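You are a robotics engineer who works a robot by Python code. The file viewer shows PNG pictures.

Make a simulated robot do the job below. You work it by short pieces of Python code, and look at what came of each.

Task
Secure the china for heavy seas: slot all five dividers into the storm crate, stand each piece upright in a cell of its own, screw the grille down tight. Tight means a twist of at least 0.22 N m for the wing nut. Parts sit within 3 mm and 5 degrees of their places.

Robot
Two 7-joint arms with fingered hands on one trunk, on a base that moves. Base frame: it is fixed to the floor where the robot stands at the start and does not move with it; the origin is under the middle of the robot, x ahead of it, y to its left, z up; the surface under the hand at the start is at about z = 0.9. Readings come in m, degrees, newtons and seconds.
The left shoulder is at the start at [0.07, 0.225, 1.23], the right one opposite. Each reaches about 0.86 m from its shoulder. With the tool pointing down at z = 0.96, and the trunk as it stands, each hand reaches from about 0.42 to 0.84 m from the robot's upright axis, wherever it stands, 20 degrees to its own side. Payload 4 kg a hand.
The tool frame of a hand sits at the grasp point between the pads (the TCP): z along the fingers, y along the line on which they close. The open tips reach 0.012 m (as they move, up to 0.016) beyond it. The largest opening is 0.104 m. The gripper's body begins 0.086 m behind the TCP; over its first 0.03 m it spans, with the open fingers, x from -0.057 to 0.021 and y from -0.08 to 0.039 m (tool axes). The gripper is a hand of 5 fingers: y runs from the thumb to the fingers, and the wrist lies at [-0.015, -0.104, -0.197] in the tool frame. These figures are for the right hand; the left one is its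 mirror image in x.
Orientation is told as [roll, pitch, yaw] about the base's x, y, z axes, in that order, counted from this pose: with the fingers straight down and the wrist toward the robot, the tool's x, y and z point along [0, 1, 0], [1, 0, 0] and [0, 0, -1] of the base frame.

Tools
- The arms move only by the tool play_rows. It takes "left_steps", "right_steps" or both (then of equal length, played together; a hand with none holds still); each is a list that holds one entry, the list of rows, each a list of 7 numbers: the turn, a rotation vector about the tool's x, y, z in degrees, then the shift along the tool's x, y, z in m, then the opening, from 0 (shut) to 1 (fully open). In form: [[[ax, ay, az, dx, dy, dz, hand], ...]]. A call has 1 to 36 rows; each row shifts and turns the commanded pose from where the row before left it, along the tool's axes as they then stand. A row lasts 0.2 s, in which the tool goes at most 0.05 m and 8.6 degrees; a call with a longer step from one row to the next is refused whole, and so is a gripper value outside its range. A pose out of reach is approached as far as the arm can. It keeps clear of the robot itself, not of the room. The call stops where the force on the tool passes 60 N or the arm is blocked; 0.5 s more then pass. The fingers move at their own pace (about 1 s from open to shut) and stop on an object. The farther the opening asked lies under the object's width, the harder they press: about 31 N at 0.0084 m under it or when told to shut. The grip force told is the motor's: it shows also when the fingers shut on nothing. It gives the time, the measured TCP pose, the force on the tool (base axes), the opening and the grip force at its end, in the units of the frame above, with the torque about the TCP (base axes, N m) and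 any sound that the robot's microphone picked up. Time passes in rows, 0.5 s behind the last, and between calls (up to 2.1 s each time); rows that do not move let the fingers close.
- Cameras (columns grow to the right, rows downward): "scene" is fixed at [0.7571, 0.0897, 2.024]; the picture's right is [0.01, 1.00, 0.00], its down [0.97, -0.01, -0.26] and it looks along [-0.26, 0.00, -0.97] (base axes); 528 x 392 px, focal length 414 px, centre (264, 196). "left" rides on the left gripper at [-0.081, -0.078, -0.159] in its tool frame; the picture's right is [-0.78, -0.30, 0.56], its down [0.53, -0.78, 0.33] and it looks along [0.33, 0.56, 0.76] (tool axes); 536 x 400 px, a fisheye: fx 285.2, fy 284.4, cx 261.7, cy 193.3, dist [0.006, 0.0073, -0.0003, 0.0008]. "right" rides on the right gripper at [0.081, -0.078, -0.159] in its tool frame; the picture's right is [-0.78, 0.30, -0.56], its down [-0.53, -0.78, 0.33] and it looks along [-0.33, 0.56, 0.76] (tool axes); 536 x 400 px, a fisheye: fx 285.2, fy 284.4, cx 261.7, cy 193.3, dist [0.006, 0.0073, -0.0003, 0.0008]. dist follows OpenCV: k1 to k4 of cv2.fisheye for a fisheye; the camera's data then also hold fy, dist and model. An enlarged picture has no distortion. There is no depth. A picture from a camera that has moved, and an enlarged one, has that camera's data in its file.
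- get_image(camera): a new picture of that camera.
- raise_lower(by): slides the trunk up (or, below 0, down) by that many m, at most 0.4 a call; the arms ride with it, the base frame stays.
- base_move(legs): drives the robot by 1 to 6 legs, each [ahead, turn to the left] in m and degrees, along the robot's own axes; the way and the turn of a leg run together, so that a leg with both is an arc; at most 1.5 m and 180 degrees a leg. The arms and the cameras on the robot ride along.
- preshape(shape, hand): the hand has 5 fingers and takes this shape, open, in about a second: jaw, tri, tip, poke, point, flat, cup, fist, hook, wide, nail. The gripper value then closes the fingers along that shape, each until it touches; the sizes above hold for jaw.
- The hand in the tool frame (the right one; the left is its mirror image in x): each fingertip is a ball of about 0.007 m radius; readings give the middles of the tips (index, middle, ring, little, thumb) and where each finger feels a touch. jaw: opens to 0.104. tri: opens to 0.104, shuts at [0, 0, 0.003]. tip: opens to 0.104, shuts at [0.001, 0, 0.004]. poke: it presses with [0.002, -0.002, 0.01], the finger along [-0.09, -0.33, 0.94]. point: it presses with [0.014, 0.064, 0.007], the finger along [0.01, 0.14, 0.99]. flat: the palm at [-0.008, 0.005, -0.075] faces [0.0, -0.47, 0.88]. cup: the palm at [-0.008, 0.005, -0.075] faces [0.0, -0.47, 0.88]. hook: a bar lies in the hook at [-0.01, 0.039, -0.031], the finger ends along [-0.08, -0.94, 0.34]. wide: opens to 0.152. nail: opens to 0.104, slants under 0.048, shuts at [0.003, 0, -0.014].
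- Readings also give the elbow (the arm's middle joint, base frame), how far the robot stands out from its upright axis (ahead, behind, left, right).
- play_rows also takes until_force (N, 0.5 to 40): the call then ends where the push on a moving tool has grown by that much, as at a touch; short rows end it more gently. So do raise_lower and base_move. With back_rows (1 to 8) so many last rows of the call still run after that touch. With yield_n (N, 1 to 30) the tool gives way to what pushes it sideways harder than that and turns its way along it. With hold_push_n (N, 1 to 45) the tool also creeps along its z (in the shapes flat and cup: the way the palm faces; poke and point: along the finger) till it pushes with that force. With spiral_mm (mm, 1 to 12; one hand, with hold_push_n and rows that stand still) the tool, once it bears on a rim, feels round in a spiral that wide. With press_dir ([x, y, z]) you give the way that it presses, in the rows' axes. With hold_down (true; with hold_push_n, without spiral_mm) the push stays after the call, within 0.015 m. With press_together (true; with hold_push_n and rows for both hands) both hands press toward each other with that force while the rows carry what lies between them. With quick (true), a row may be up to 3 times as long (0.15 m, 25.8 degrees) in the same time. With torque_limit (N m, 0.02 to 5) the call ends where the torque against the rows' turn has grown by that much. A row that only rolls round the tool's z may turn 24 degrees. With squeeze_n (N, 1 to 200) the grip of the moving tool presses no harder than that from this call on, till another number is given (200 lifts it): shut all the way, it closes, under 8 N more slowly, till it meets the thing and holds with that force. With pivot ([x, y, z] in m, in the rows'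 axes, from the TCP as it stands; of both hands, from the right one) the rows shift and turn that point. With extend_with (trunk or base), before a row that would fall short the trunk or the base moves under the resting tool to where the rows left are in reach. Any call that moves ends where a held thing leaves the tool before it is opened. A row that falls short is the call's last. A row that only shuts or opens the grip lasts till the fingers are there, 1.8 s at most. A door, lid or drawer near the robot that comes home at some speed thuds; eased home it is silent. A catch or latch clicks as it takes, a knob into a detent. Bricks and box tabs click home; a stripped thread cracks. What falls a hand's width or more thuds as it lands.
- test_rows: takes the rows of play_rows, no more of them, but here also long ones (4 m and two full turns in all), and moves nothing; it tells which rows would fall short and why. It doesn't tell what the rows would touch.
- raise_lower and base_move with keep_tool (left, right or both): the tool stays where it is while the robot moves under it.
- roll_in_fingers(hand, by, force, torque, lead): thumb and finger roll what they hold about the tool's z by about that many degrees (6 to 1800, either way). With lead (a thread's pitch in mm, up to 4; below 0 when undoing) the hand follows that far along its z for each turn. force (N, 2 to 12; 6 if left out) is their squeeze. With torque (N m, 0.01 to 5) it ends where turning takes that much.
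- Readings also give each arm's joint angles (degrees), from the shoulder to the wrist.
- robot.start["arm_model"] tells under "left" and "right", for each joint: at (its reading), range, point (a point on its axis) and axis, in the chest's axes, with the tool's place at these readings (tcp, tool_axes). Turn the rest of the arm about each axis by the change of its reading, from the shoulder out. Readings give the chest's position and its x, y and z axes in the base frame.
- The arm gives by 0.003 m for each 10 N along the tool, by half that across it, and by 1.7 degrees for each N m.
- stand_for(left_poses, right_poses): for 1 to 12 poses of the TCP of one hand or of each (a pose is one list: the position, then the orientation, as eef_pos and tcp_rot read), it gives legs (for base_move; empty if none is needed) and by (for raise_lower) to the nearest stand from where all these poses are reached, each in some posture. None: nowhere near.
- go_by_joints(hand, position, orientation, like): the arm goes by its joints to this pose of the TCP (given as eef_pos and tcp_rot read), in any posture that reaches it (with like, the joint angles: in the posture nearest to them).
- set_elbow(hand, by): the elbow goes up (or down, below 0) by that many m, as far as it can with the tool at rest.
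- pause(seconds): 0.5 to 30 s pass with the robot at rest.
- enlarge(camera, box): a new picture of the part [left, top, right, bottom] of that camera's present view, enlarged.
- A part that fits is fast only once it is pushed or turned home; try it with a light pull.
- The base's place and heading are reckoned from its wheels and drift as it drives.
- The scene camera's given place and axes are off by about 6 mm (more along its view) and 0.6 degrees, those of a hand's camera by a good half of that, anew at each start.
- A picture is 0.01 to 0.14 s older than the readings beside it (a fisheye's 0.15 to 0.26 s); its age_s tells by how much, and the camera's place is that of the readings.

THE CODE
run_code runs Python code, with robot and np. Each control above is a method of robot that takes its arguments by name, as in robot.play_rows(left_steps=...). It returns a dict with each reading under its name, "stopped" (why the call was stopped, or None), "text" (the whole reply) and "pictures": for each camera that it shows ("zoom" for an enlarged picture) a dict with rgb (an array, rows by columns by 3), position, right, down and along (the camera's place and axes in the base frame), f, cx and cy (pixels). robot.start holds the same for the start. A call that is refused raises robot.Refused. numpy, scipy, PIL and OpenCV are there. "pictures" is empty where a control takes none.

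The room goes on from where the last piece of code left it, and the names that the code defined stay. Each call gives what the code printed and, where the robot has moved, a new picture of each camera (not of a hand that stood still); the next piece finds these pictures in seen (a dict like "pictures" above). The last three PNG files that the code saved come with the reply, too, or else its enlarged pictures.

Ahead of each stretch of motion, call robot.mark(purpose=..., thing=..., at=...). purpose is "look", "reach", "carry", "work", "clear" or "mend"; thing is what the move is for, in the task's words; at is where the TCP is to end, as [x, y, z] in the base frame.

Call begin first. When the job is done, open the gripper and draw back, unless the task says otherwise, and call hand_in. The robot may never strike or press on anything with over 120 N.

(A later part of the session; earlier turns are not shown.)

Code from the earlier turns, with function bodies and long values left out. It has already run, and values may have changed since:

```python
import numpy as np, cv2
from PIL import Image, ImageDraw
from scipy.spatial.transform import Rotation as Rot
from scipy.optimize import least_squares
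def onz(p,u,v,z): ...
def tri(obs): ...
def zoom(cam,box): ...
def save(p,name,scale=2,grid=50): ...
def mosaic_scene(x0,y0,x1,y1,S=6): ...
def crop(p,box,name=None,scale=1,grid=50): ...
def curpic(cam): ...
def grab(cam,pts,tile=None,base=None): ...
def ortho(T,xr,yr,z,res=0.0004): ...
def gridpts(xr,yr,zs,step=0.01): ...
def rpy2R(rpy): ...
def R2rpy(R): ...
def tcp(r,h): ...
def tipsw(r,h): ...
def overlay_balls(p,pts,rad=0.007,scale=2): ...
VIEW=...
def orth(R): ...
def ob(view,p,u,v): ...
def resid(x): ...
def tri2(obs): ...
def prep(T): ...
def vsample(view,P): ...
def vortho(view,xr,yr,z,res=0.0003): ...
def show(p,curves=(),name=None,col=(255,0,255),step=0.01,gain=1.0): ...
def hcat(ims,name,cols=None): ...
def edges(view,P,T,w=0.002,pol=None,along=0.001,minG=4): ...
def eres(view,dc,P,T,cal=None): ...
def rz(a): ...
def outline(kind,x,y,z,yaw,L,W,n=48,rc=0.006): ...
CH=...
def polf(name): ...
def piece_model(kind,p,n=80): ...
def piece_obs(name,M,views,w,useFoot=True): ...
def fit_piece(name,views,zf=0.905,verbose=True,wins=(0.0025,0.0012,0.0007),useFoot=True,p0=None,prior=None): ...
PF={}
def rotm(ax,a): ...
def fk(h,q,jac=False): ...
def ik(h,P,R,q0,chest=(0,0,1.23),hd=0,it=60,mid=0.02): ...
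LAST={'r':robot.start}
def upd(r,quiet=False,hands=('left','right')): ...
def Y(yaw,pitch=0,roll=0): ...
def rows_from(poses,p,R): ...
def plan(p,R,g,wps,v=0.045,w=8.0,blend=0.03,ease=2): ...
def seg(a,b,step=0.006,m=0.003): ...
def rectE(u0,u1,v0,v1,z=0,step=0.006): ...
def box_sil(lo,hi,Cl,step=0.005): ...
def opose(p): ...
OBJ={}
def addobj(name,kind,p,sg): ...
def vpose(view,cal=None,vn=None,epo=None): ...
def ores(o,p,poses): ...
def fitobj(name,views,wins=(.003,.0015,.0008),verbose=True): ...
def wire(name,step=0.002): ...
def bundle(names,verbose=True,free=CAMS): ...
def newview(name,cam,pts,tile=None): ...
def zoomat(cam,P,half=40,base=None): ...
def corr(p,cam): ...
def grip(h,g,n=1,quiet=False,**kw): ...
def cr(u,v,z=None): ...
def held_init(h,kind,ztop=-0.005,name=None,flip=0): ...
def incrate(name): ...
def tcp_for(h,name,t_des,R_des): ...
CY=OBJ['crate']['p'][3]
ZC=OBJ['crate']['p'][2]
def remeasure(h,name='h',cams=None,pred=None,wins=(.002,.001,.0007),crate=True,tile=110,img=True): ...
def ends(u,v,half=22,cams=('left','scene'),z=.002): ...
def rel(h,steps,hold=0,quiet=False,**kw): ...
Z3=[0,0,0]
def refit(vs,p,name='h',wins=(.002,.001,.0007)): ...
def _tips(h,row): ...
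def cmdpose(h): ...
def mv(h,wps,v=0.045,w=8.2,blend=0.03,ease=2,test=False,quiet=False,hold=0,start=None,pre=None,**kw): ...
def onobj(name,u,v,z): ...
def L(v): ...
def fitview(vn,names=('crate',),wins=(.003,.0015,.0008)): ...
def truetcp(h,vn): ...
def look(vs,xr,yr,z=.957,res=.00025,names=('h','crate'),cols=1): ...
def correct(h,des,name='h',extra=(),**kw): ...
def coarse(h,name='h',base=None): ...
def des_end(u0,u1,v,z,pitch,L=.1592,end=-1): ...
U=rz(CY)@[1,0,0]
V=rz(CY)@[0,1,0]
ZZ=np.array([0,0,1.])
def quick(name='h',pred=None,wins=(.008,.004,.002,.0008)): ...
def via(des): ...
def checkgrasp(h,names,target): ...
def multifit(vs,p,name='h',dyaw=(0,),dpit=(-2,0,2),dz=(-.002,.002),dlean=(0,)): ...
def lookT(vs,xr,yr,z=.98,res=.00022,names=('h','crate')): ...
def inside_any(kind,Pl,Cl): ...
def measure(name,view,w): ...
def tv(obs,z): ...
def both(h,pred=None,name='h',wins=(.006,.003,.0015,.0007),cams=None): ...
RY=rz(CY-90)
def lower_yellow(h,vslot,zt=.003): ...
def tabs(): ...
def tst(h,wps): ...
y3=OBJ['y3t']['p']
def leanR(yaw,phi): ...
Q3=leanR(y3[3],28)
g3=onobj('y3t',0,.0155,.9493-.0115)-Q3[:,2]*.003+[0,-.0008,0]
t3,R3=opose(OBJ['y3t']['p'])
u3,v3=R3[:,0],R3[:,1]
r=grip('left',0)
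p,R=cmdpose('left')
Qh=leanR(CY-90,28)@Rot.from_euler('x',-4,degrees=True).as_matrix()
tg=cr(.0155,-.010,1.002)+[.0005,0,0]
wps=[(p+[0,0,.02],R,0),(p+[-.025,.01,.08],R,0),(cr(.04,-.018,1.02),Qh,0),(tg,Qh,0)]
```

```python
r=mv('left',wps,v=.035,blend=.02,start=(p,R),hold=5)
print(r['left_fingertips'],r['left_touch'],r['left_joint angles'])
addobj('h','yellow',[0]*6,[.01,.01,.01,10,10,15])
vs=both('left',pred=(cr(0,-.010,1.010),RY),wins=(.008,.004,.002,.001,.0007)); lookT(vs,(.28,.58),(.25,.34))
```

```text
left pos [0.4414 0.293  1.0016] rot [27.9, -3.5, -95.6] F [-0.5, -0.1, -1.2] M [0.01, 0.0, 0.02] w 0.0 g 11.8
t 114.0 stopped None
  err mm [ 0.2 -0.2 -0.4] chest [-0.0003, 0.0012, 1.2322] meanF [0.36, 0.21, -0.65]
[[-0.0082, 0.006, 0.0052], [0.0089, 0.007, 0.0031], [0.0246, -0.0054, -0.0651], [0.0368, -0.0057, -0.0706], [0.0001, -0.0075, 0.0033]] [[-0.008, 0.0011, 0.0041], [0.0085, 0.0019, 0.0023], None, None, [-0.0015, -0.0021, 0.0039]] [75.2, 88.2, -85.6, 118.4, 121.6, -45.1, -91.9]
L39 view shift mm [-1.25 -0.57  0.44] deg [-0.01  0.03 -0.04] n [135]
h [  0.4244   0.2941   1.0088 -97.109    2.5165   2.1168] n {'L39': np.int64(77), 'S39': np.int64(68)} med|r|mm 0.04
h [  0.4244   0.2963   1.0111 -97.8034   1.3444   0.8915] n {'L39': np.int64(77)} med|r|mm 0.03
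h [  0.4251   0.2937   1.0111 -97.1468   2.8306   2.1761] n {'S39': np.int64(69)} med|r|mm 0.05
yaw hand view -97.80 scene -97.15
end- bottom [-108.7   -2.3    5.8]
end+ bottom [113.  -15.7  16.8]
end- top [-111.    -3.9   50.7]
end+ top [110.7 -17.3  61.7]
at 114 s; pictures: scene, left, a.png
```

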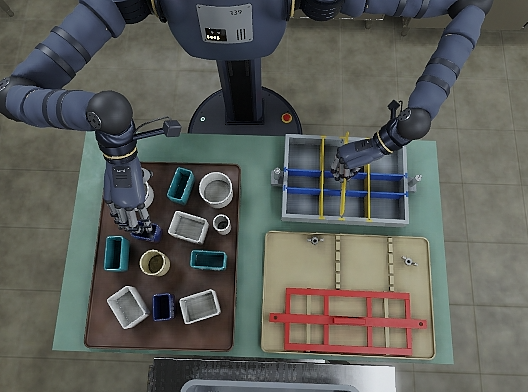

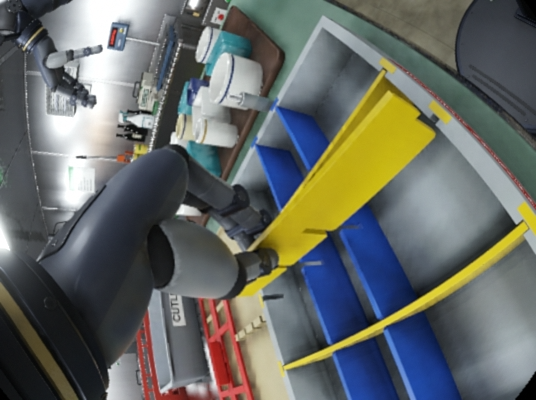

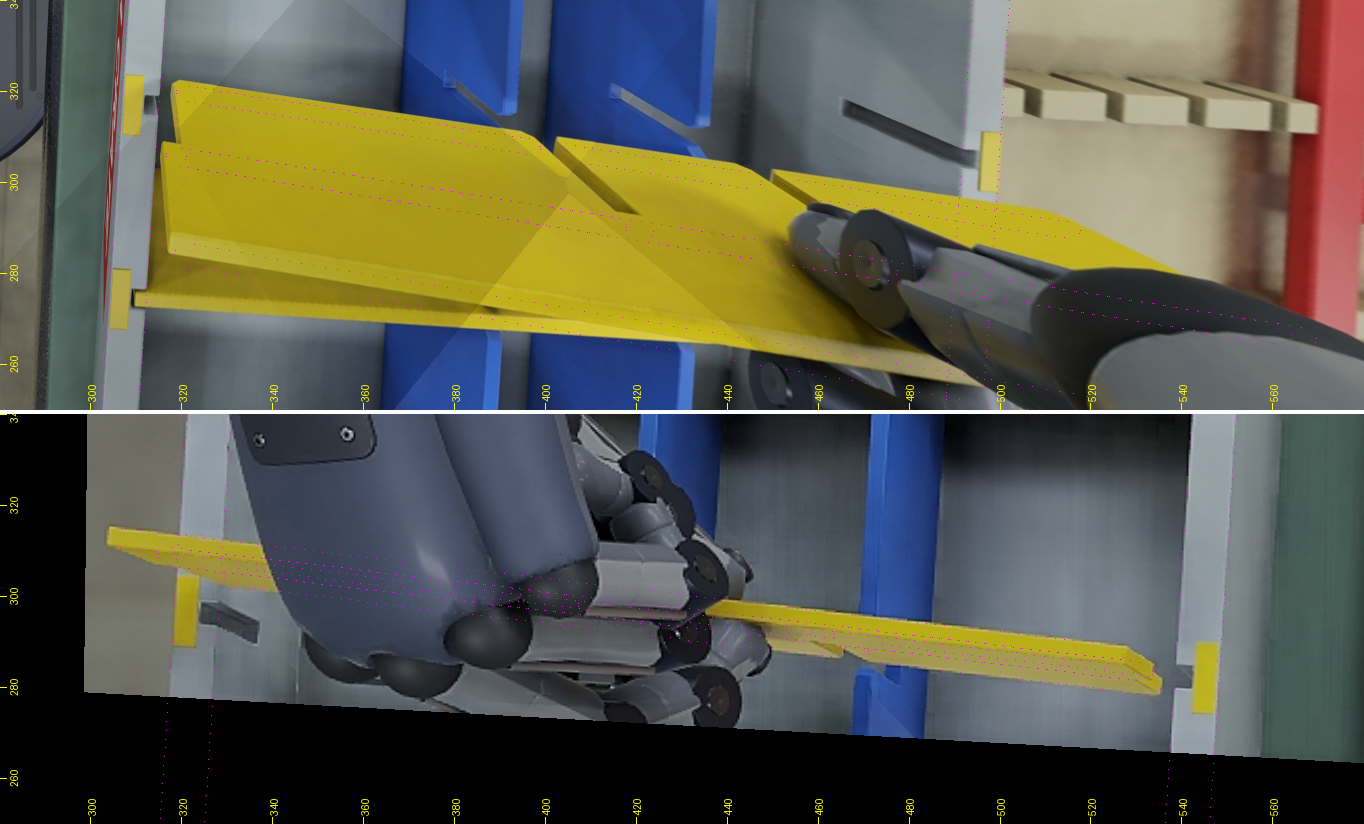

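```python
refit(vs,[0.4244,0.2941,1.0088,-97.109,2.5165,2.1168],wins=(.0012,.0007))
r,pred=lower_yellow('left',-.010)
def joint(h,pred,wins=(.006,.003,.0015,.0007),name='h'):
    OBJ[name]['sg']=np.array([.01,.01,.01,10,10,15]); vs=remeasure(h,name,pred=pred,wins=wins); incrate(name); return vs
vs=joint('left',pred); tabs(); lookT(vs,(.28,.58),(.25,.34),z=.96)
```

```text
h [  0.4244   0.2941   1.0088 -97.109    2.5167   2.1167] n {'L39': np.int64(77), 'S39': np.int64(68)} med|r|mm 0.04
end- bottom [-109.6   -2.     4.1]
end+ bottom [112.1 -15.2  13.9]
end- top [-111.7   -3.6   49. ]
end+ top [110.1 -16.8  58.8]
left pos [0.4404 0.2939 0.9834] rot [25.5, -5.5, -92.0] F [-1.0, 0.6, 0.3] M [0.01, -0.02, -0.03] w 0.0 g 12.2
t 116.4 stopped stopped in row 10 (left hand): the force on the tool changed by as much as was asked; the commanded pose now lies on the row's line, as far along as the tool got
L40 view shift mm [-1.46 -0.39 -0.42] deg [-0.02  0.14  0.02] n [145]
h [  0.4231   0.2945   0.9895 -92.6759   5.8163  -0.6831] n {'L40': np.int64(98), 'S40': np.int64(79)} med|r|mm 0.04
end- bottom [-108.2  -12.5  -21.4]
end+ bottom [113.   -8.2   1.1]
end- top [-112.8  -12.1   23.3]
end+ top [108.4  -7.8  45.9]
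tab -1 [-110.5  -12.3    0.9]
tab 1 [110.7  -8.   23.5]
at 116 s; pictures: scene, left, a.png
```

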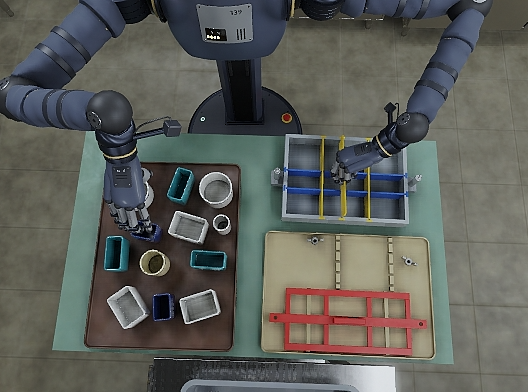

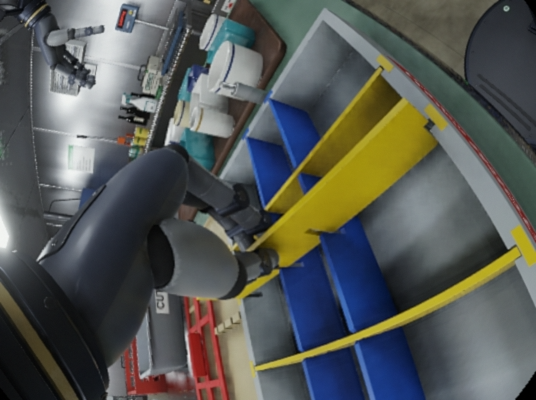

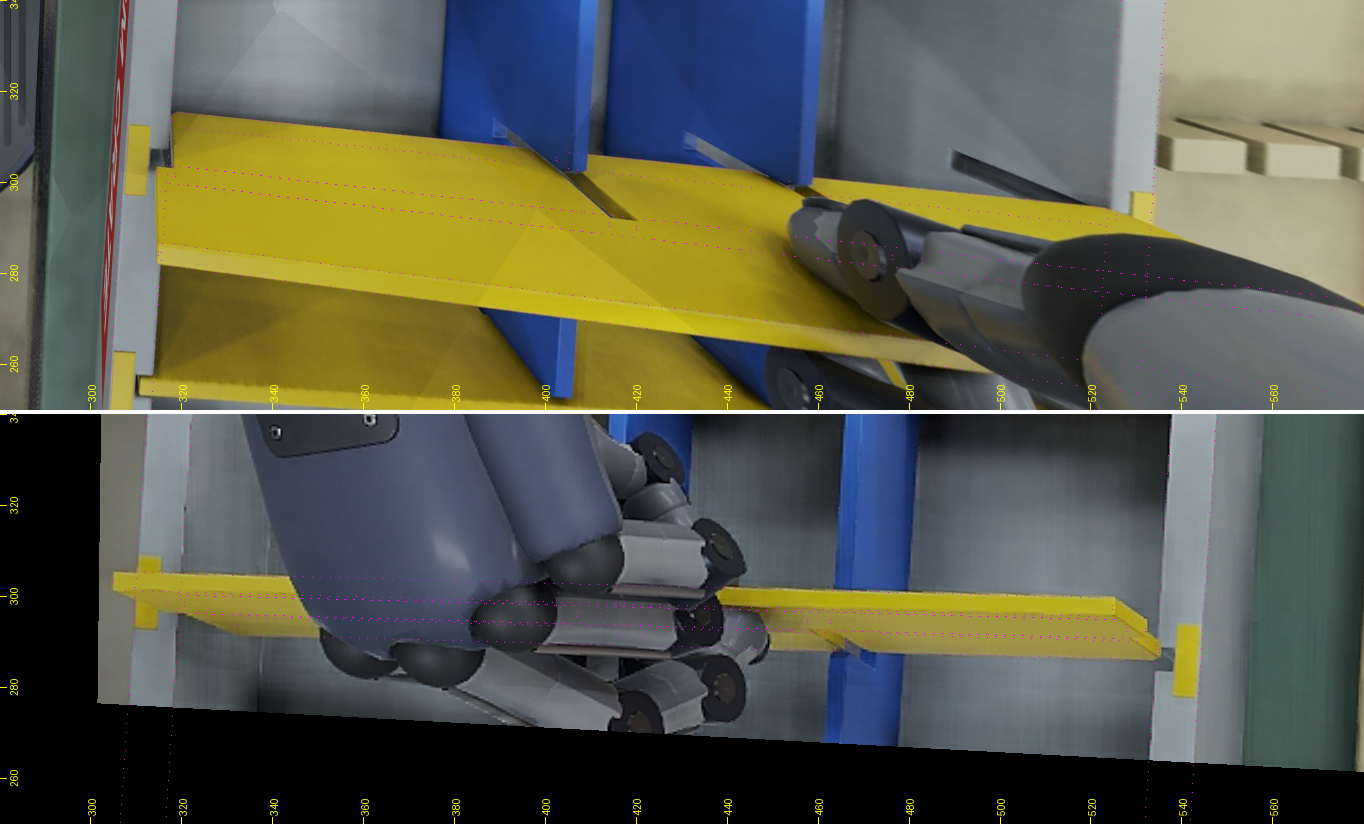

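```python
robot.mark(purpose='mend',thing='loose yellow divider',at=L(cr(.0155,-.010,.975)))
t,Ro=opose(OBJ['h']['p']); p,R=cmdpose('left')
w0=(p-.0013*U+.0005*ZZ,R,0); w1=via((cr(0,-.010,ZC+.033),RY)); w2=(w1[0]-.0065*ZZ,w1[1],0)
poses=[w0]+plan(w0[0],R,0,[w1],v=.003,w=1.5,ease=0)+plan(w1[0],w1[1],0,[w2],v=.003,ease=0)
r=upd(robot.play_rows(left_steps=[rows_from(poses,p,R)+[[0]*7]*2],until_force=4),hands=('left',))
vs=joint('left',(cr(0,-.010,ZC+.027),RY)); tabs(); lookT(vs,(.28,.58),(.25,.34),z=.96)
```

```text
left pos [0.4426 0.2938 0.9737] rot [19.6, -4.7, -92.7] F [-0.7, -0.9, 0.4] M [-0.04, -0.1, -0.03] w 0.0 g 12.8
t 118.5 stopped None
L41 view shift mm [-1.57 -0.84  0.52] deg [-0.03  0.04 -0.  ] n [141]
h [  0.4266   0.2957   0.9805 -97.3475  -1.695   -0.2034] n {'L41': np.int64(82), 'S41': np.int64(60)} med|r|mm 0.03
end- bottom [-111.1   -1.5  -16. ]
end+ bottom [110.8 -15.5 -22.6]
end- top [-109.7   -1.5   28.9]
end+ top [112.1 -15.4  22.4]
tab -1 [-110.4   -1.5    6.4]
tab 1 [111.5 -15.5  -0.1]
at 119 s; pictures: scene, left, a.png
```

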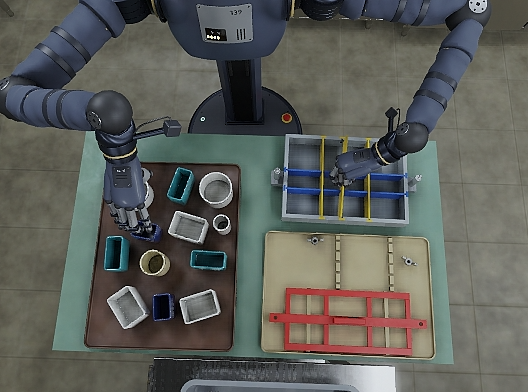

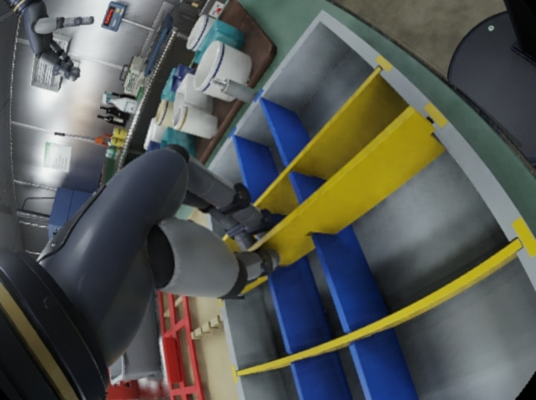

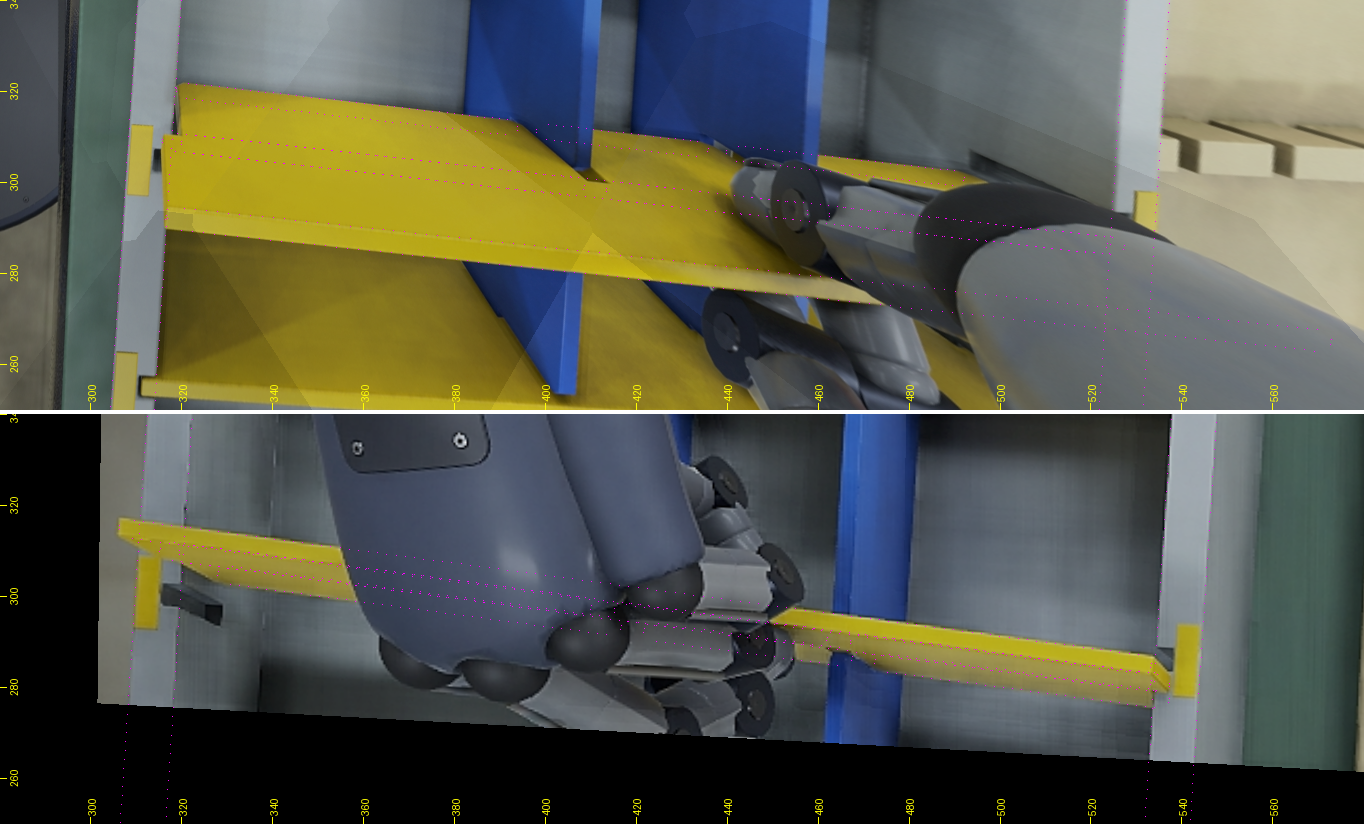

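```python
des=(cr(0,-.010,ZC+.0225+.003),RY)
t,Ro=opose(OBJ['h']['p']); p,R=cmdpose('left')
w0=via((t+.0005*ZZ,rz(OBJ['h']['p'][3])@Rot.from_euler('x',.3,degrees=True).as_matrix())); w1=via(des)
poses=plan(p,R,0,[w0,w1],v=.003,w=1.2,blend=.0001,ease=0)
r=upd(robot.play_rows(left_steps=[rows_from(poses,p,R)+[[0]*7]*4]),hands=('left',))
vs=joint('left',des); tabs(); lookT(vs,(.28,.58),(.25,.34),z=.96)
```

```text
left pos [0.4424 0.2938 0.9737] rot [21.5, -4.5, -89.5] F [0.9, -0.2, 0.1] M [0.0, -0.01, -0.01] w 0.0 g 12.1
t 120.6 stopped None
L42 view shift mm [-1.36 -0.09 -0.14] deg [-0.01  0.05  0.  ] n [150]
h [  0.4263   0.295    0.9813 -94.3872  -2.0729  -0.377 ] n {'L42': np.int64(74), 'S42': np.int64(63)} med|r|mm 0.03
end- bottom [-111.8   -8.2  -14.6]
end+ bottom [110.5 -10.7 -22.6]
end- top [-110.1   -7.9   30.4]
end+ top [112.1 -10.4  22.4]
tab -1 [-110.9   -8.     7.9]
tab 1 [111.3 -10.5  -0.1]
at 121 s; pictures: scene, left, a.png
```

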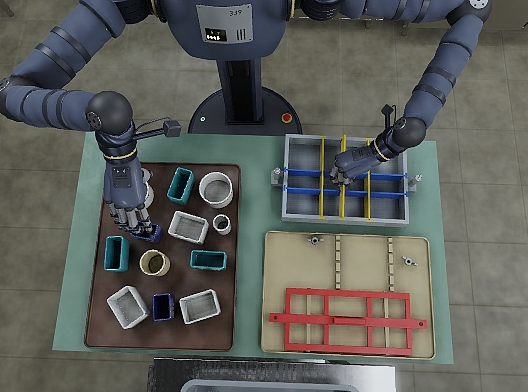

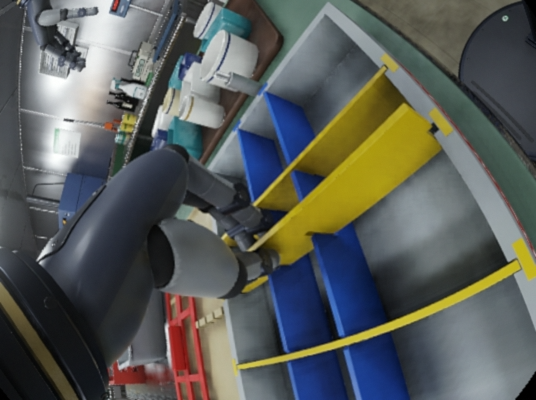

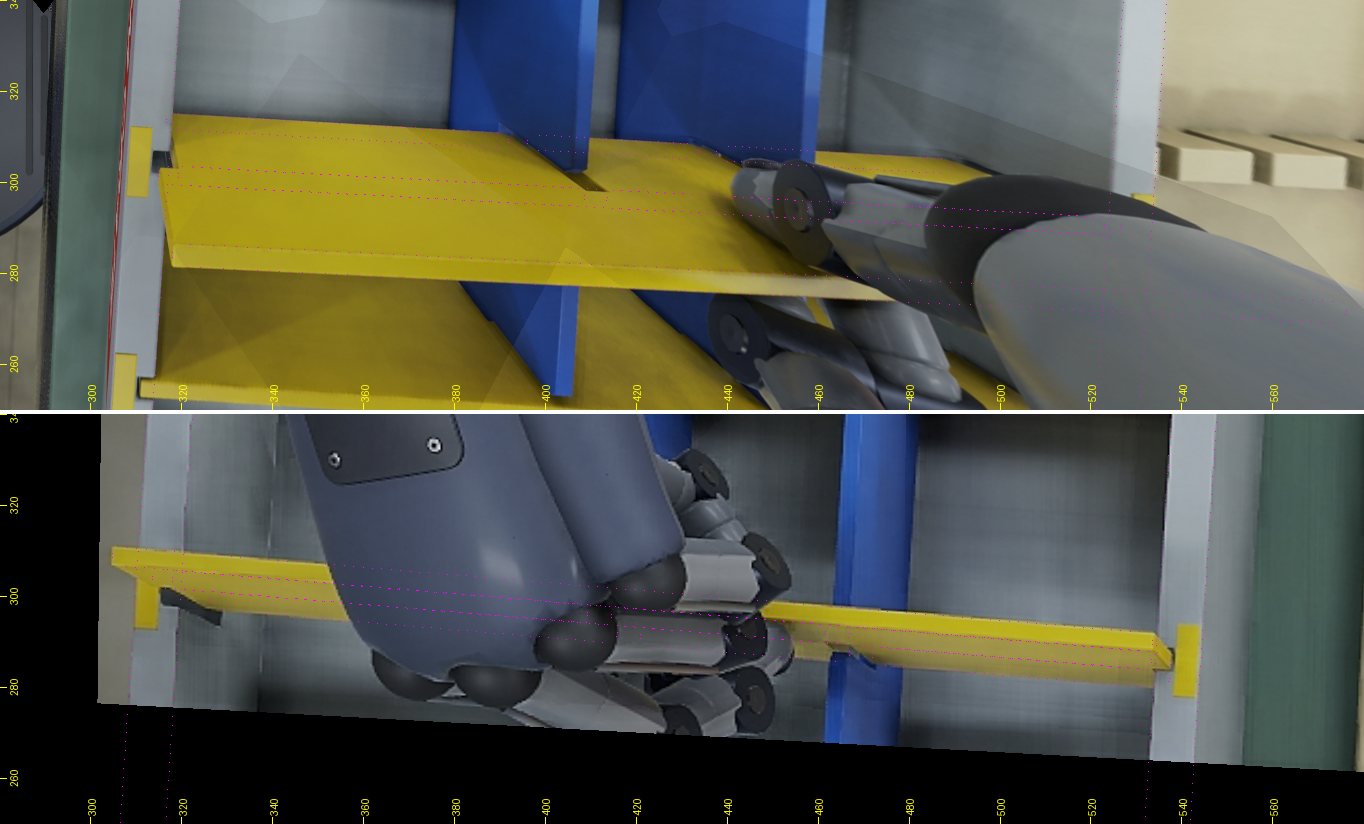

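```python
robot.mark(purpose='work',thing='loose yellow divider',at=[0.442,0.293,0.947])
r=rel('left',[(-.0013*ZZ+.0001*V,Z3)]*2+[(-.0003*V-.0008*ZZ,[0,0,.1])]*4+[(-.002*ZZ,Z3)]+[(-.004*ZZ-.0002*U,Z3)]*4+[(-.002*ZZ,Z3)]*3,hold=1,until_force=5)
dz=r['left_eef_pos'][2]-0.9737
vs=joint('left',(cr(0,-.010,ZC+max(0,.0264+dz)),RY),wins=(.005,.003,.0015,.0007)); tabs(); lookT(vs,(.28,.58),(.25,.34),z=.955)
```

```text
left pos [0.4428 0.2925 0.9655] rot [21.6, -4.6, -89.0] F [-0.9, -0.6, -3.0] M [-0.01, -0.03, -0.01] w 0.0 g 11.9
t 122.9 stopped stopped in row 9 (left hand): the force on the tool changed by as much as was asked; the commanded pose now lies on the row's line, as far along as the tool got
L43 view shift mm [-1.22 -0.36  0.21] deg [-0.04  0.09 -0.01] n [157]
h [  0.4264   0.2934   0.9727 -93.8356  -2.9475   0.455 ] n {'L43': np.int64(68), 'S43': np.int64(61)} med|r|mm 0.04
end- bottom [-112.2  -10.3  -21.4]
end+ bottom [109.9 -10.6 -32.8]
end- top [-109.8  -10.6   23.5]
end+ top [112.3 -10.9  12.1]
tab -1 [-111.   -10.4    1.1]
tab 1 [111.1 -10.7 -10.4]
at 123 s; pictures: scene, left, a.png
```

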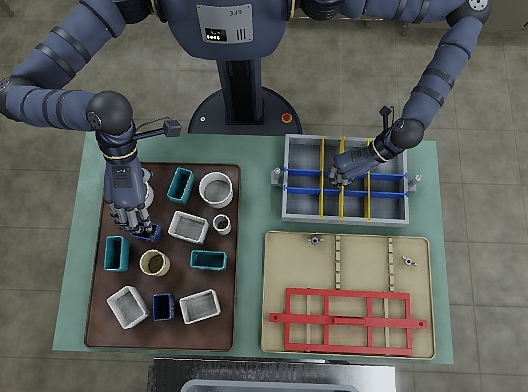

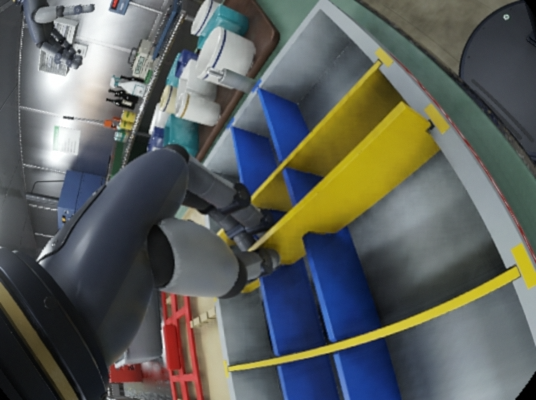

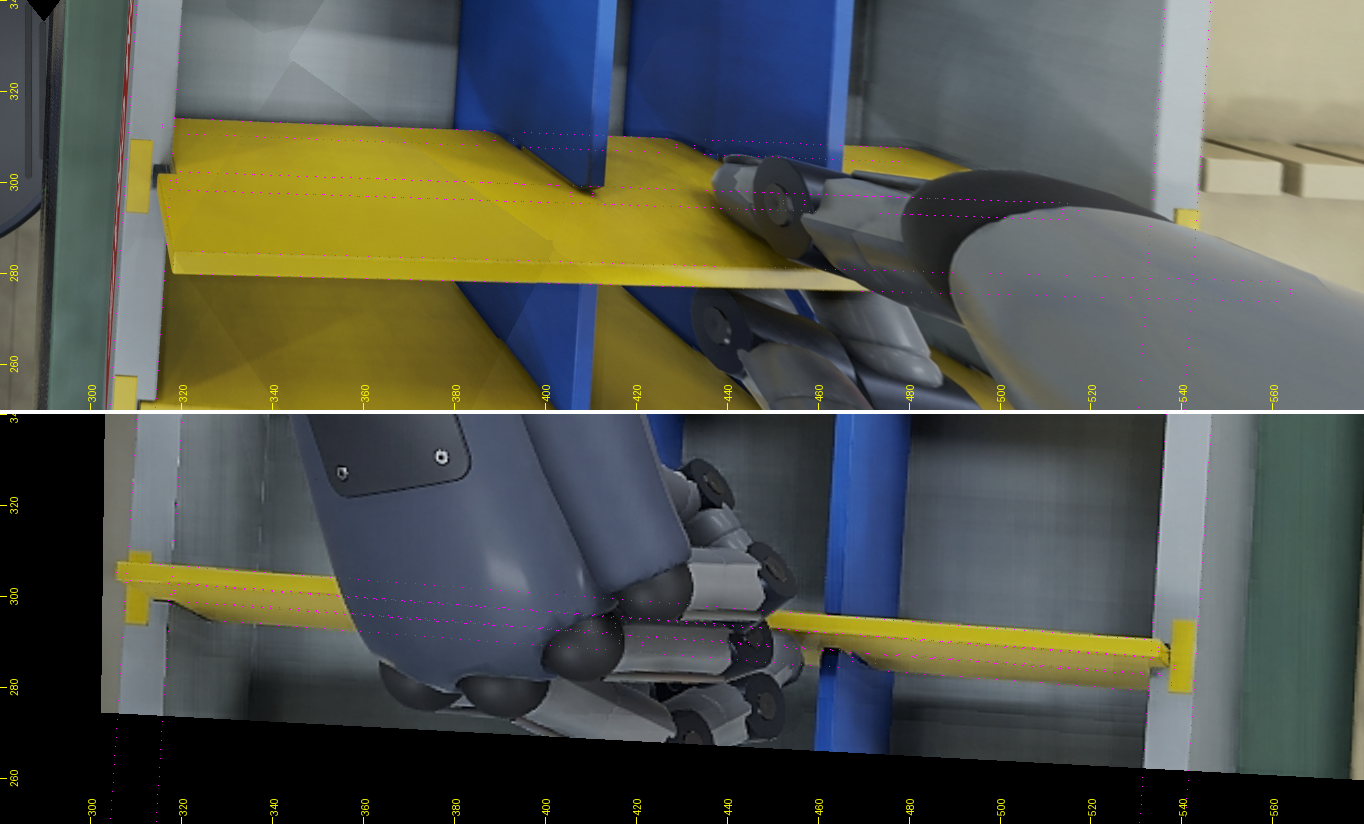

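```python
r=rel('left',[(.0012*ZZ+.0001*V,list(-V*1.0)),(-.0003*U+.0001*V,list(-V*1.2)),(-.0003*U-.001*ZZ,list(-V*1.2)),(-.001*ZZ,list(-V*.4))],hold=1)
vs=joint('left',(cr(0,-.010,ZC+.017),RY),wins=(.005,.003,.0015,.0007)); tabs(); lookT(vs,(.28,.58),(.25,.34),z=.955)
```

```text
left pos [0.4415 0.2924 0.9656] rot [25.1, -4.9, -89.1] F [-1.0, -0.1, 0.2] M [-0.04, 0.01, -0.02] w 0.0 g 11.8
t 124.0 stopped None
L44 view shift mm [-1.03  0.23  0.93] deg [-0.01  0.03  0.03] n [163]
h [  0.4262   0.2937   0.9741 -93.3254  -1.7544  -0.218 ] n {'L44': np.int64(67), 'S44': np.int64(67)} med|r|mm 0.03
end- bottom [-111.6  -11.4  -22.4]
end+ bottom [110.7  -9.8 -29.2]
end- top [-110.2  -11.3   22.6]
end+ top [112.1  -9.6  15.8]
tab -1 [-110.9  -11.3    0.1]
tab 1 [111.4  -9.7  -6.7]
at 124 s; pictures: scene, left, a.png
```

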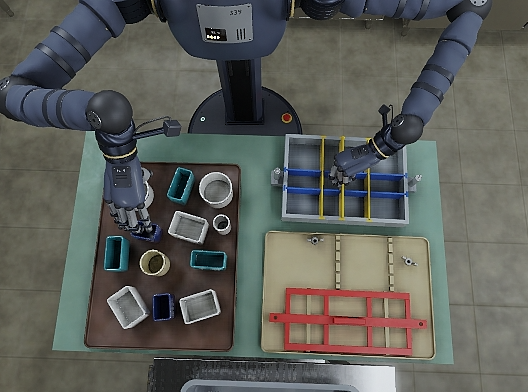

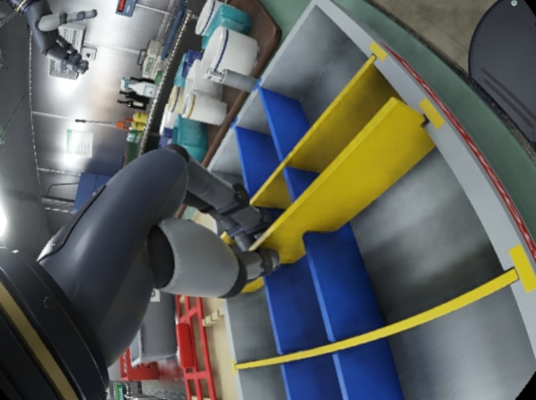

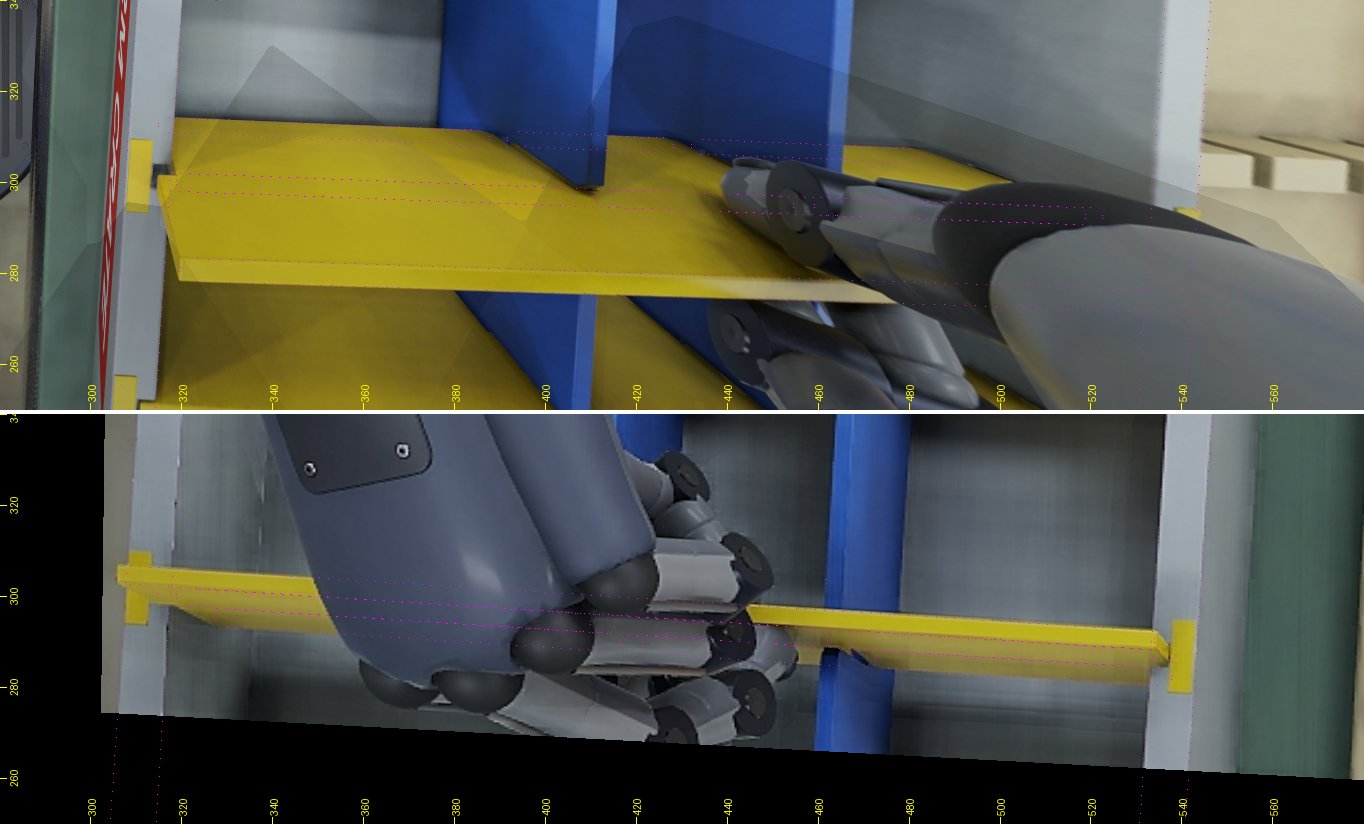

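```python
r=rel('left',[(.00035*V-.0002*ZZ,list(-V*.4+[0,0,-.15]))]*4+[(-.0015*ZZ-.0002*V,Z3)]*2+[(-.004*ZZ,Z3)]*3+[(-.002*ZZ,Z3)]*4,hold=1,until_force=6)
dz=r['left_eef_pos'][2]-0.9656
vs=joint('left',(cr(0,-.010,ZC+max(0,.0192+dz)),RY),wins=(.005,.003,.0015,.0007)); tabs(); lookT(vs,(.28,.58),(.25,.34),z=.955)
```

```text
left pos [0.4409 0.2935 0.9471] rot [26.7, -5.0, -90.0] F [-0.1, 0.2, 0.5] M [-0.02, 0.01, -0.03] w 0.0 g 11.7
t 127.2 stopped stopped in row 13 (left hand): the force on the tool changed by as much as was asked; the commanded pose now lies on the row's line, as far along as the tool got
L45 view shift mm [-1.38 -0.7  -0.94] deg [-0.04  0.09 -0.01] n [142]
h [  0.4261   0.2943   0.9549 -93.6489  -0.0188   0.09  ] n {'L45': np.int64(46), 'S45': np.int64(68)} med|r|mm 0.03
end- bottom [-110.4  -10.   -45. ]
end+ bottom [112.   -9.7 -45. ]
end- top [-110.4  -10.1    0. ]
end+ top [112.   -9.7  -0. ]
tab -1 [-110.4  -10.1  -22.5]
tab 1 [112.   -9.7 -22.5]
at 127 s; pictures: scene, left, a.png
```

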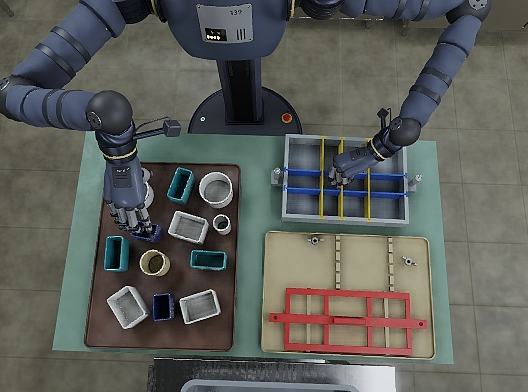

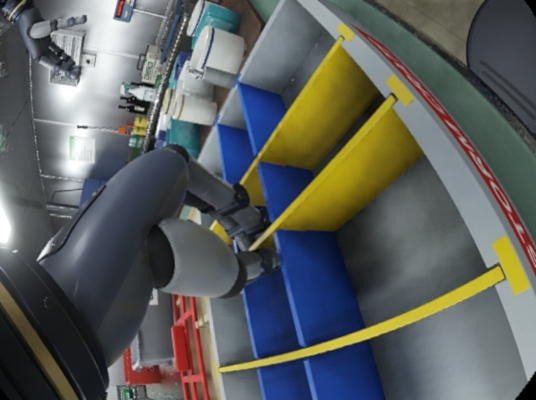

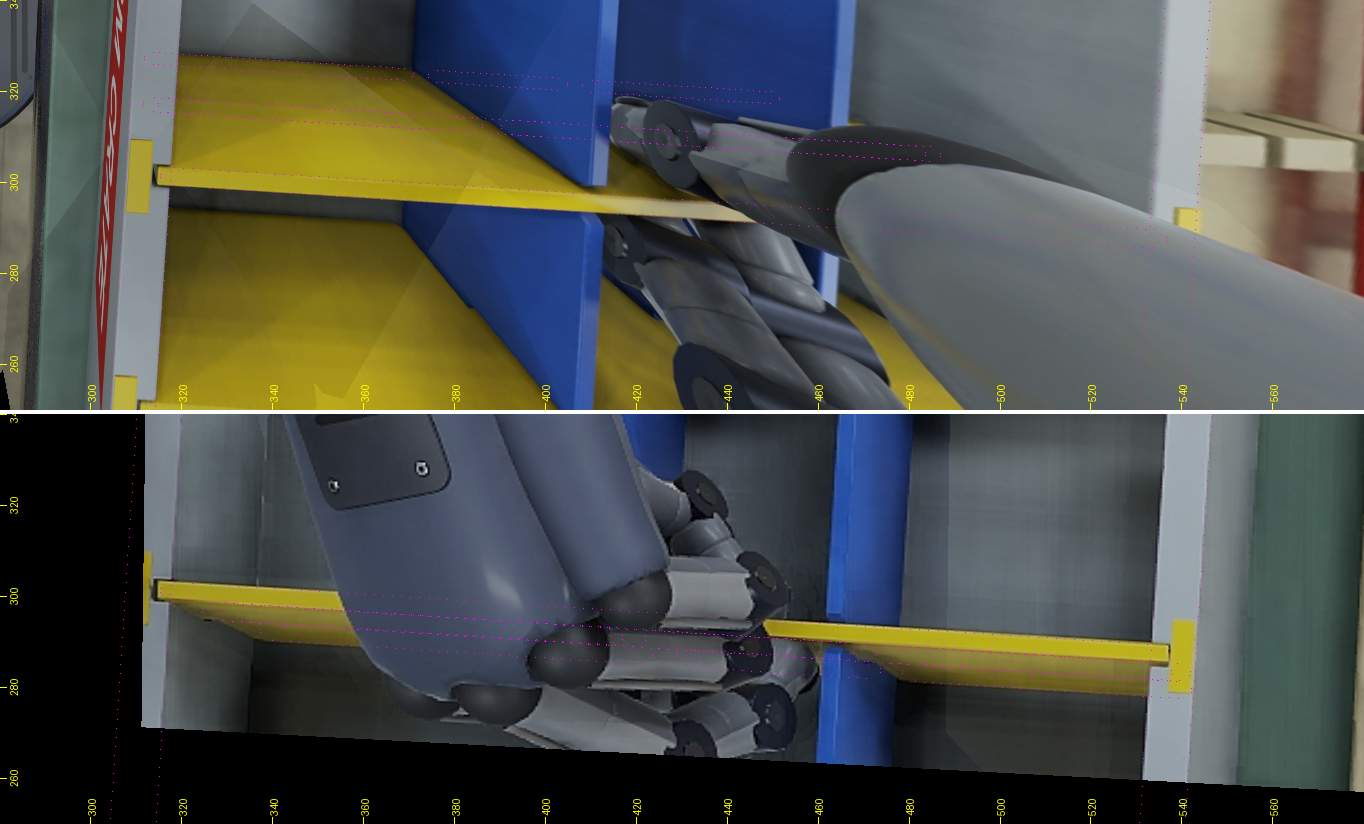

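```python
OBJ['Y3']=dict(OBJ['h']); OBJ['Y3']['obs']={}
# refit the china with the refined cameras, sizes held near 87/63/43
SZ={'bowl':(.087,.087),'egg':(.043,.043),'mug':(.0635,.0635),'teal':(.087,.0427),'blue':(.063,.0427),'wh':(.087,.063)}
def kindof(n): return n.rstrip('123')
newview('SC','scene',gridpts((.39,.82),(-.33,.01),[.905,.97],.015))
newview('RC','right',gridpts((.39,.82),(-.33,.01),[.905,.97],.02),tile=100)
for n in CH:
    p0=PF[n].copy(); p0[4:6]=SZ[kindof(n)]; p0[6]=.0033; p0[7]=.9045; p0[8]=.002
    PF[n],_=fit_piece(n,['S','R0','SC','RC'],p0=p0,prior=[.01,.01,.01,10,.0001,.0001,.0001,.0003,.001],wins=(.0015,.001,.0007))
# side view of the open right hand
pr,_=tcp(LAST['r'],'right')
Image.fromarray(np.array(zoomat('left',pr+[0,0,.04],45)['rgb']).astype(np.uint8)).save('a.png')
```

```text
bowl1 [ 0.454  -0.0439  0.9679  0.      0.0865  0.087   0.0034  0.9078  0.003 ] n 375 inl 0.9
bowl2 [ 0.4585 -0.266   0.9616  0.      0.0874  0.087   0.0033  0.9045  0.0015] n 234 inl 0.94
egg [ 0.5494 -0.0265  0.9735  0.      0.043   0.043   0.0036  0.9094  0.0022] n 392 inl 0.95
mug [ 0.6485 -0.1983  0.9707  0.      0.0637  0.0635  0.0043  0.9058  0.0044] n 417 inl 0.94
teal1 [  0.441   -0.1399   0.9667 -18.007    0.0858   0.0418   0.0025   0.8977   0.0055] n 396 inl 0.88
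teal2 [ 0.6417 -0.0606  0.9629 85.9153  0.087   0.043   0.0034  0.9009  0.0048] n 400 inl 1.0
teal3 [ 0.6232 -0.3006  0.9578  0.0927  0.0902  0.0434  0.0061  0.8959  0.0094] n 400 inl 0.97
blue1 [ 0.5657 -0.2246  0.9665 78.1739  0.0626  0.0427  0.0033  0.9011  0.0057] n 406 inl 0.96
blue2 [ 0.7576 -0.1715  0.9667  4.5219  0.0618  0.0421  0.0024  0.9044  0.0019] n 333 inl 0.98
wh1 [ 0.5559 -0.1152  0.9631 72.1853  0.087   0.063   0.0034  0.8918  0.006 ] n 371 inl 0.96
wh2 [ 0.7562 -0.2593  0.9604 35.1213  0.0888  0.0647  0.005   0.9041  0.0034] n 424 inl 1.0
wh3 [  0.7569  -0.0798   0.9603 106.7576   0.087    0.063    0.0033   0.9082  -0.0009] n 362 inl 0.92
at 127 s; pictures: a.png
```

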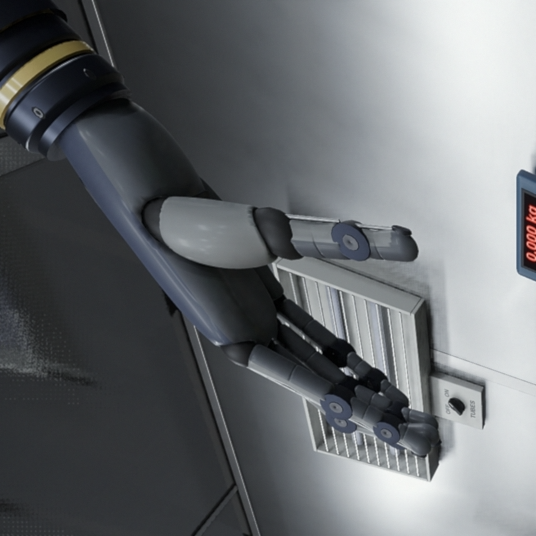

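```python
RB=.0012
def rim_model(kind,p,n=80):
    x,y,z,yaw,Lx,Wx,t=p[:7]
    if kind=='c': Wx=Lx; yaw=0
    M=[outline(kind,0,0,-RB,yaw,Lx-2*RB,Wx-2*RB,n),outline(kind,0,0,-RB,yaw,Lx-2*t+2*RB,Wx-2*t+2*RB,n)]
    if len(p)>7:
        Rt=Rot.from_rotvec(np.radians([p[7],p[8],0])).as_matrix(); M=[(P@Rt.T,T@Rt.T) for P,T in M]
    return [(P+[x,y,z],T) for P,T in M]
def fit_rim(name,views,p0,sg,wins=(.002,.001,.0006),verbose=True,ret=False):
    kind=CH[name][0]; p=np.array(p0,float); pp=p.copy(); sg=np.array(sg,float); pf=polf(name); sc=np.array([.001,.001,.001,1,.001,.001,.001,1,1])[:len(p)]
    for w in wins:
        M=rim_model(kind,p); O=[]
        for v in views:
            C,R=vpose(v)
            for k,(P,T) in enumerate(M):
                nrm=np.cross(T,[0,0,1.]); d=P-C; d/=np.linalg.norm(d,axis=1)[:,None]; f=(nrm*d).sum(1)
                sel=np.where(f>0.0 if k==0 else f<-0.0)[0]
                if not len(sel): continue
                n=np.cross(T[sel],d[sel]); n/=np.linalg.norm(n,axis=1)[:,None]; s_=-1 if k==0 else 1
                dc,ok,G=edges(v,P[sel]+s_*RB*n,T[sel],w=w,pol=(pf if k==0 else (lambda c:-pf(c))),minG=8)
                if ok.any(): O.append((v,k,sel[ok],dc[ok],s_))
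        poses={v:vpose(v) for v in views}
        def raw(q):
            M=rim_model(kind,q); out=[]
            for v,k,s,dc,s_ in O:
                C,R=poses[v]; n=np.cross(M[k][1][s],dc@R.T); n/=np.linalg.norm(n,axis=1)[:,None]
                out.append(((M[k][0][s]-C)*n).sum(1)+s_*RB)
            return np.concatenate(out)
        def res(d):
            e=raw(p+d*sc)/.0003; return np.r_[.5*np.sign(e)*np.sqrt(np.log1p(e*e)),(p+d*sc-pp)/sg]
        s=least_squares(res,np.zeros(len(p))); p=p+s.x*sc
    e=raw(p)
    if verbose: print(name,p,'n',{v:sum(len(o[2]) for o in O if o[0]==v) for v in views},'med %.2f'%(np.median(abs(e))*1000))
    return (p,int((abs(e)<.0003).sum())) if ret else p
newview('LC','left',np.vstack([gridpts((.39,.70),(-.33,.01),[.905,.97],.02),wire('crate',.01)]),tile=70); fitview('LC')
RP={}
for n in CH:
    z0={'bowl':.964,'egg':.973,'mug':.970,'teal':.964,'blue':.966,'wh':.960}[kindof(n)]
    p0=[PF[n][0],PF[n][1],z0,PF[n][3],*SZ[kindof(n)],.0033]
    RP[n]=fit_rim(n,['S','R0','SC','RC'],p0,[.01,.01,.01,10,.001,.001,.0005])
cs=[m[0] for n in RP for m in rim_model(CH[n][0],RP[n],160)]
show(corr(VIEW['LC']['base'],'left'),[],None)
C_,R_=vpose('LC'); d=np.array([.56,-.14,.95])-C_; d/=np.linalg.norm(d); rt=np.cross(d,ZZ); rt/=np.linalg.norm(rt); dn=np.cross(d,rt)
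def persp(view,ctr,f=2200,W=1200,H=600):
    C,_=vpose(view); d=np.array(ctr)-C; d/=np.linalg.norm(d); rt=np.cross(d,ZZ); rt/=np.linalg.norm(rt); dn=np.cross(d,rt)
    u,v=np.meshgrid(np.arange(W)-W/2,np.arange(H)-H/2); P=C+d+(u.ravel()[:,None]*rt+v.ravel()[:,None]*dn)/f
    return dict(position=C,right=rt,down=dn,along=d,f=f,cx=W/2,cy=H/2,rgb=np.nan_to_num(vsample(view,P)).reshape(H,W,3).astype(np.uint8))
show(persp('LC',[.56,-.10,.95],f=2000,W=1400,H=500),cs,'a.png')
```

```text
LC view shift mm [-1.36 -0.69 -0.9 ] deg [-0.03  0.1   0.  ] n [134]
bowl1 [ 0.454  -0.044   0.9686  0.      0.0866  0.087   0.0035] n {'S': 80, 'R0': 80, 'SC': 80, 'RC': 51} med 0.08
bowl2 [ 0.4584 -0.2661  0.9621  0.      0.0875  0.087   0.0033] n {'S': 14, 'R0': 70, 'SC': 12, 'RC': 71} med 0.23
egg [ 0.5494 -0.0265  0.9746  0.      0.0429  0.043   0.0036] n {'S': 80, 'R0': 80, 'SC': 80, 'RC': 38} med 0.04
mug [ 0.6485 -0.1983  0.9718  0.      0.0636  0.0635  0.0042] n {'S': 81, 'R0': 74, 'SC': 81, 'RC': 50} med 0.17
teal1 [  0.4409  -0.14     0.9666 -17.9981   0.0862   0.0422   0.0029] n {'S': 78, 'R0': 80, 'SC': 78, 'RC': 40} med 0.10
teal2 [ 0.6416 -0.0606  0.9638 85.9154  0.087   0.043   0.0035] n {'S': 80, 'R0': 80, 'SC': 80, 'RC': 40} med 0.07
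teal3 [ 0.6224 -0.3016  0.9632  0.0942  0.087   0.043   0.0035] n {'S': 80, 'R0': 26, 'SC': 80, 'RC': 26} med 0.05
blue1 [ 0.5657 -0.2247  0.9672 78.2092  0.0626  0.0427  0.0033] n {'S': 56, 'R0': 80, 'SC': 54, 'RC': 70} med 0.18
blue2 [ 0.7576 -0.1714  0.9673  4.5506  0.0619  0.0423  0.0027] n {'S': 80, 'R0': 46, 'SC': 78, 'RC': 40} med 0.05
wh1 [ 0.5559 -0.1152  0.9643 72.1917  0.0869  0.0629  0.0034] n {'S': 80, 'R0': 80, 'SC': 80, 'RC': 40} med 0.10
wh2 [ 0.7562 -0.2593  0.9616 35.1167  0.0886  0.0645  0.0048] n {'S': 80, 'R0': 63, 'SC': 80, 'RC': 63} med 0.06
wh3 [  0.7569  -0.0805   0.9579 106.748    0.0873   0.0631   0.0032] n {'S': 80, 'R0': 39, 'SC': 80, 'RC': 20} med 0.03
at 127 s; pictures: a.png
```

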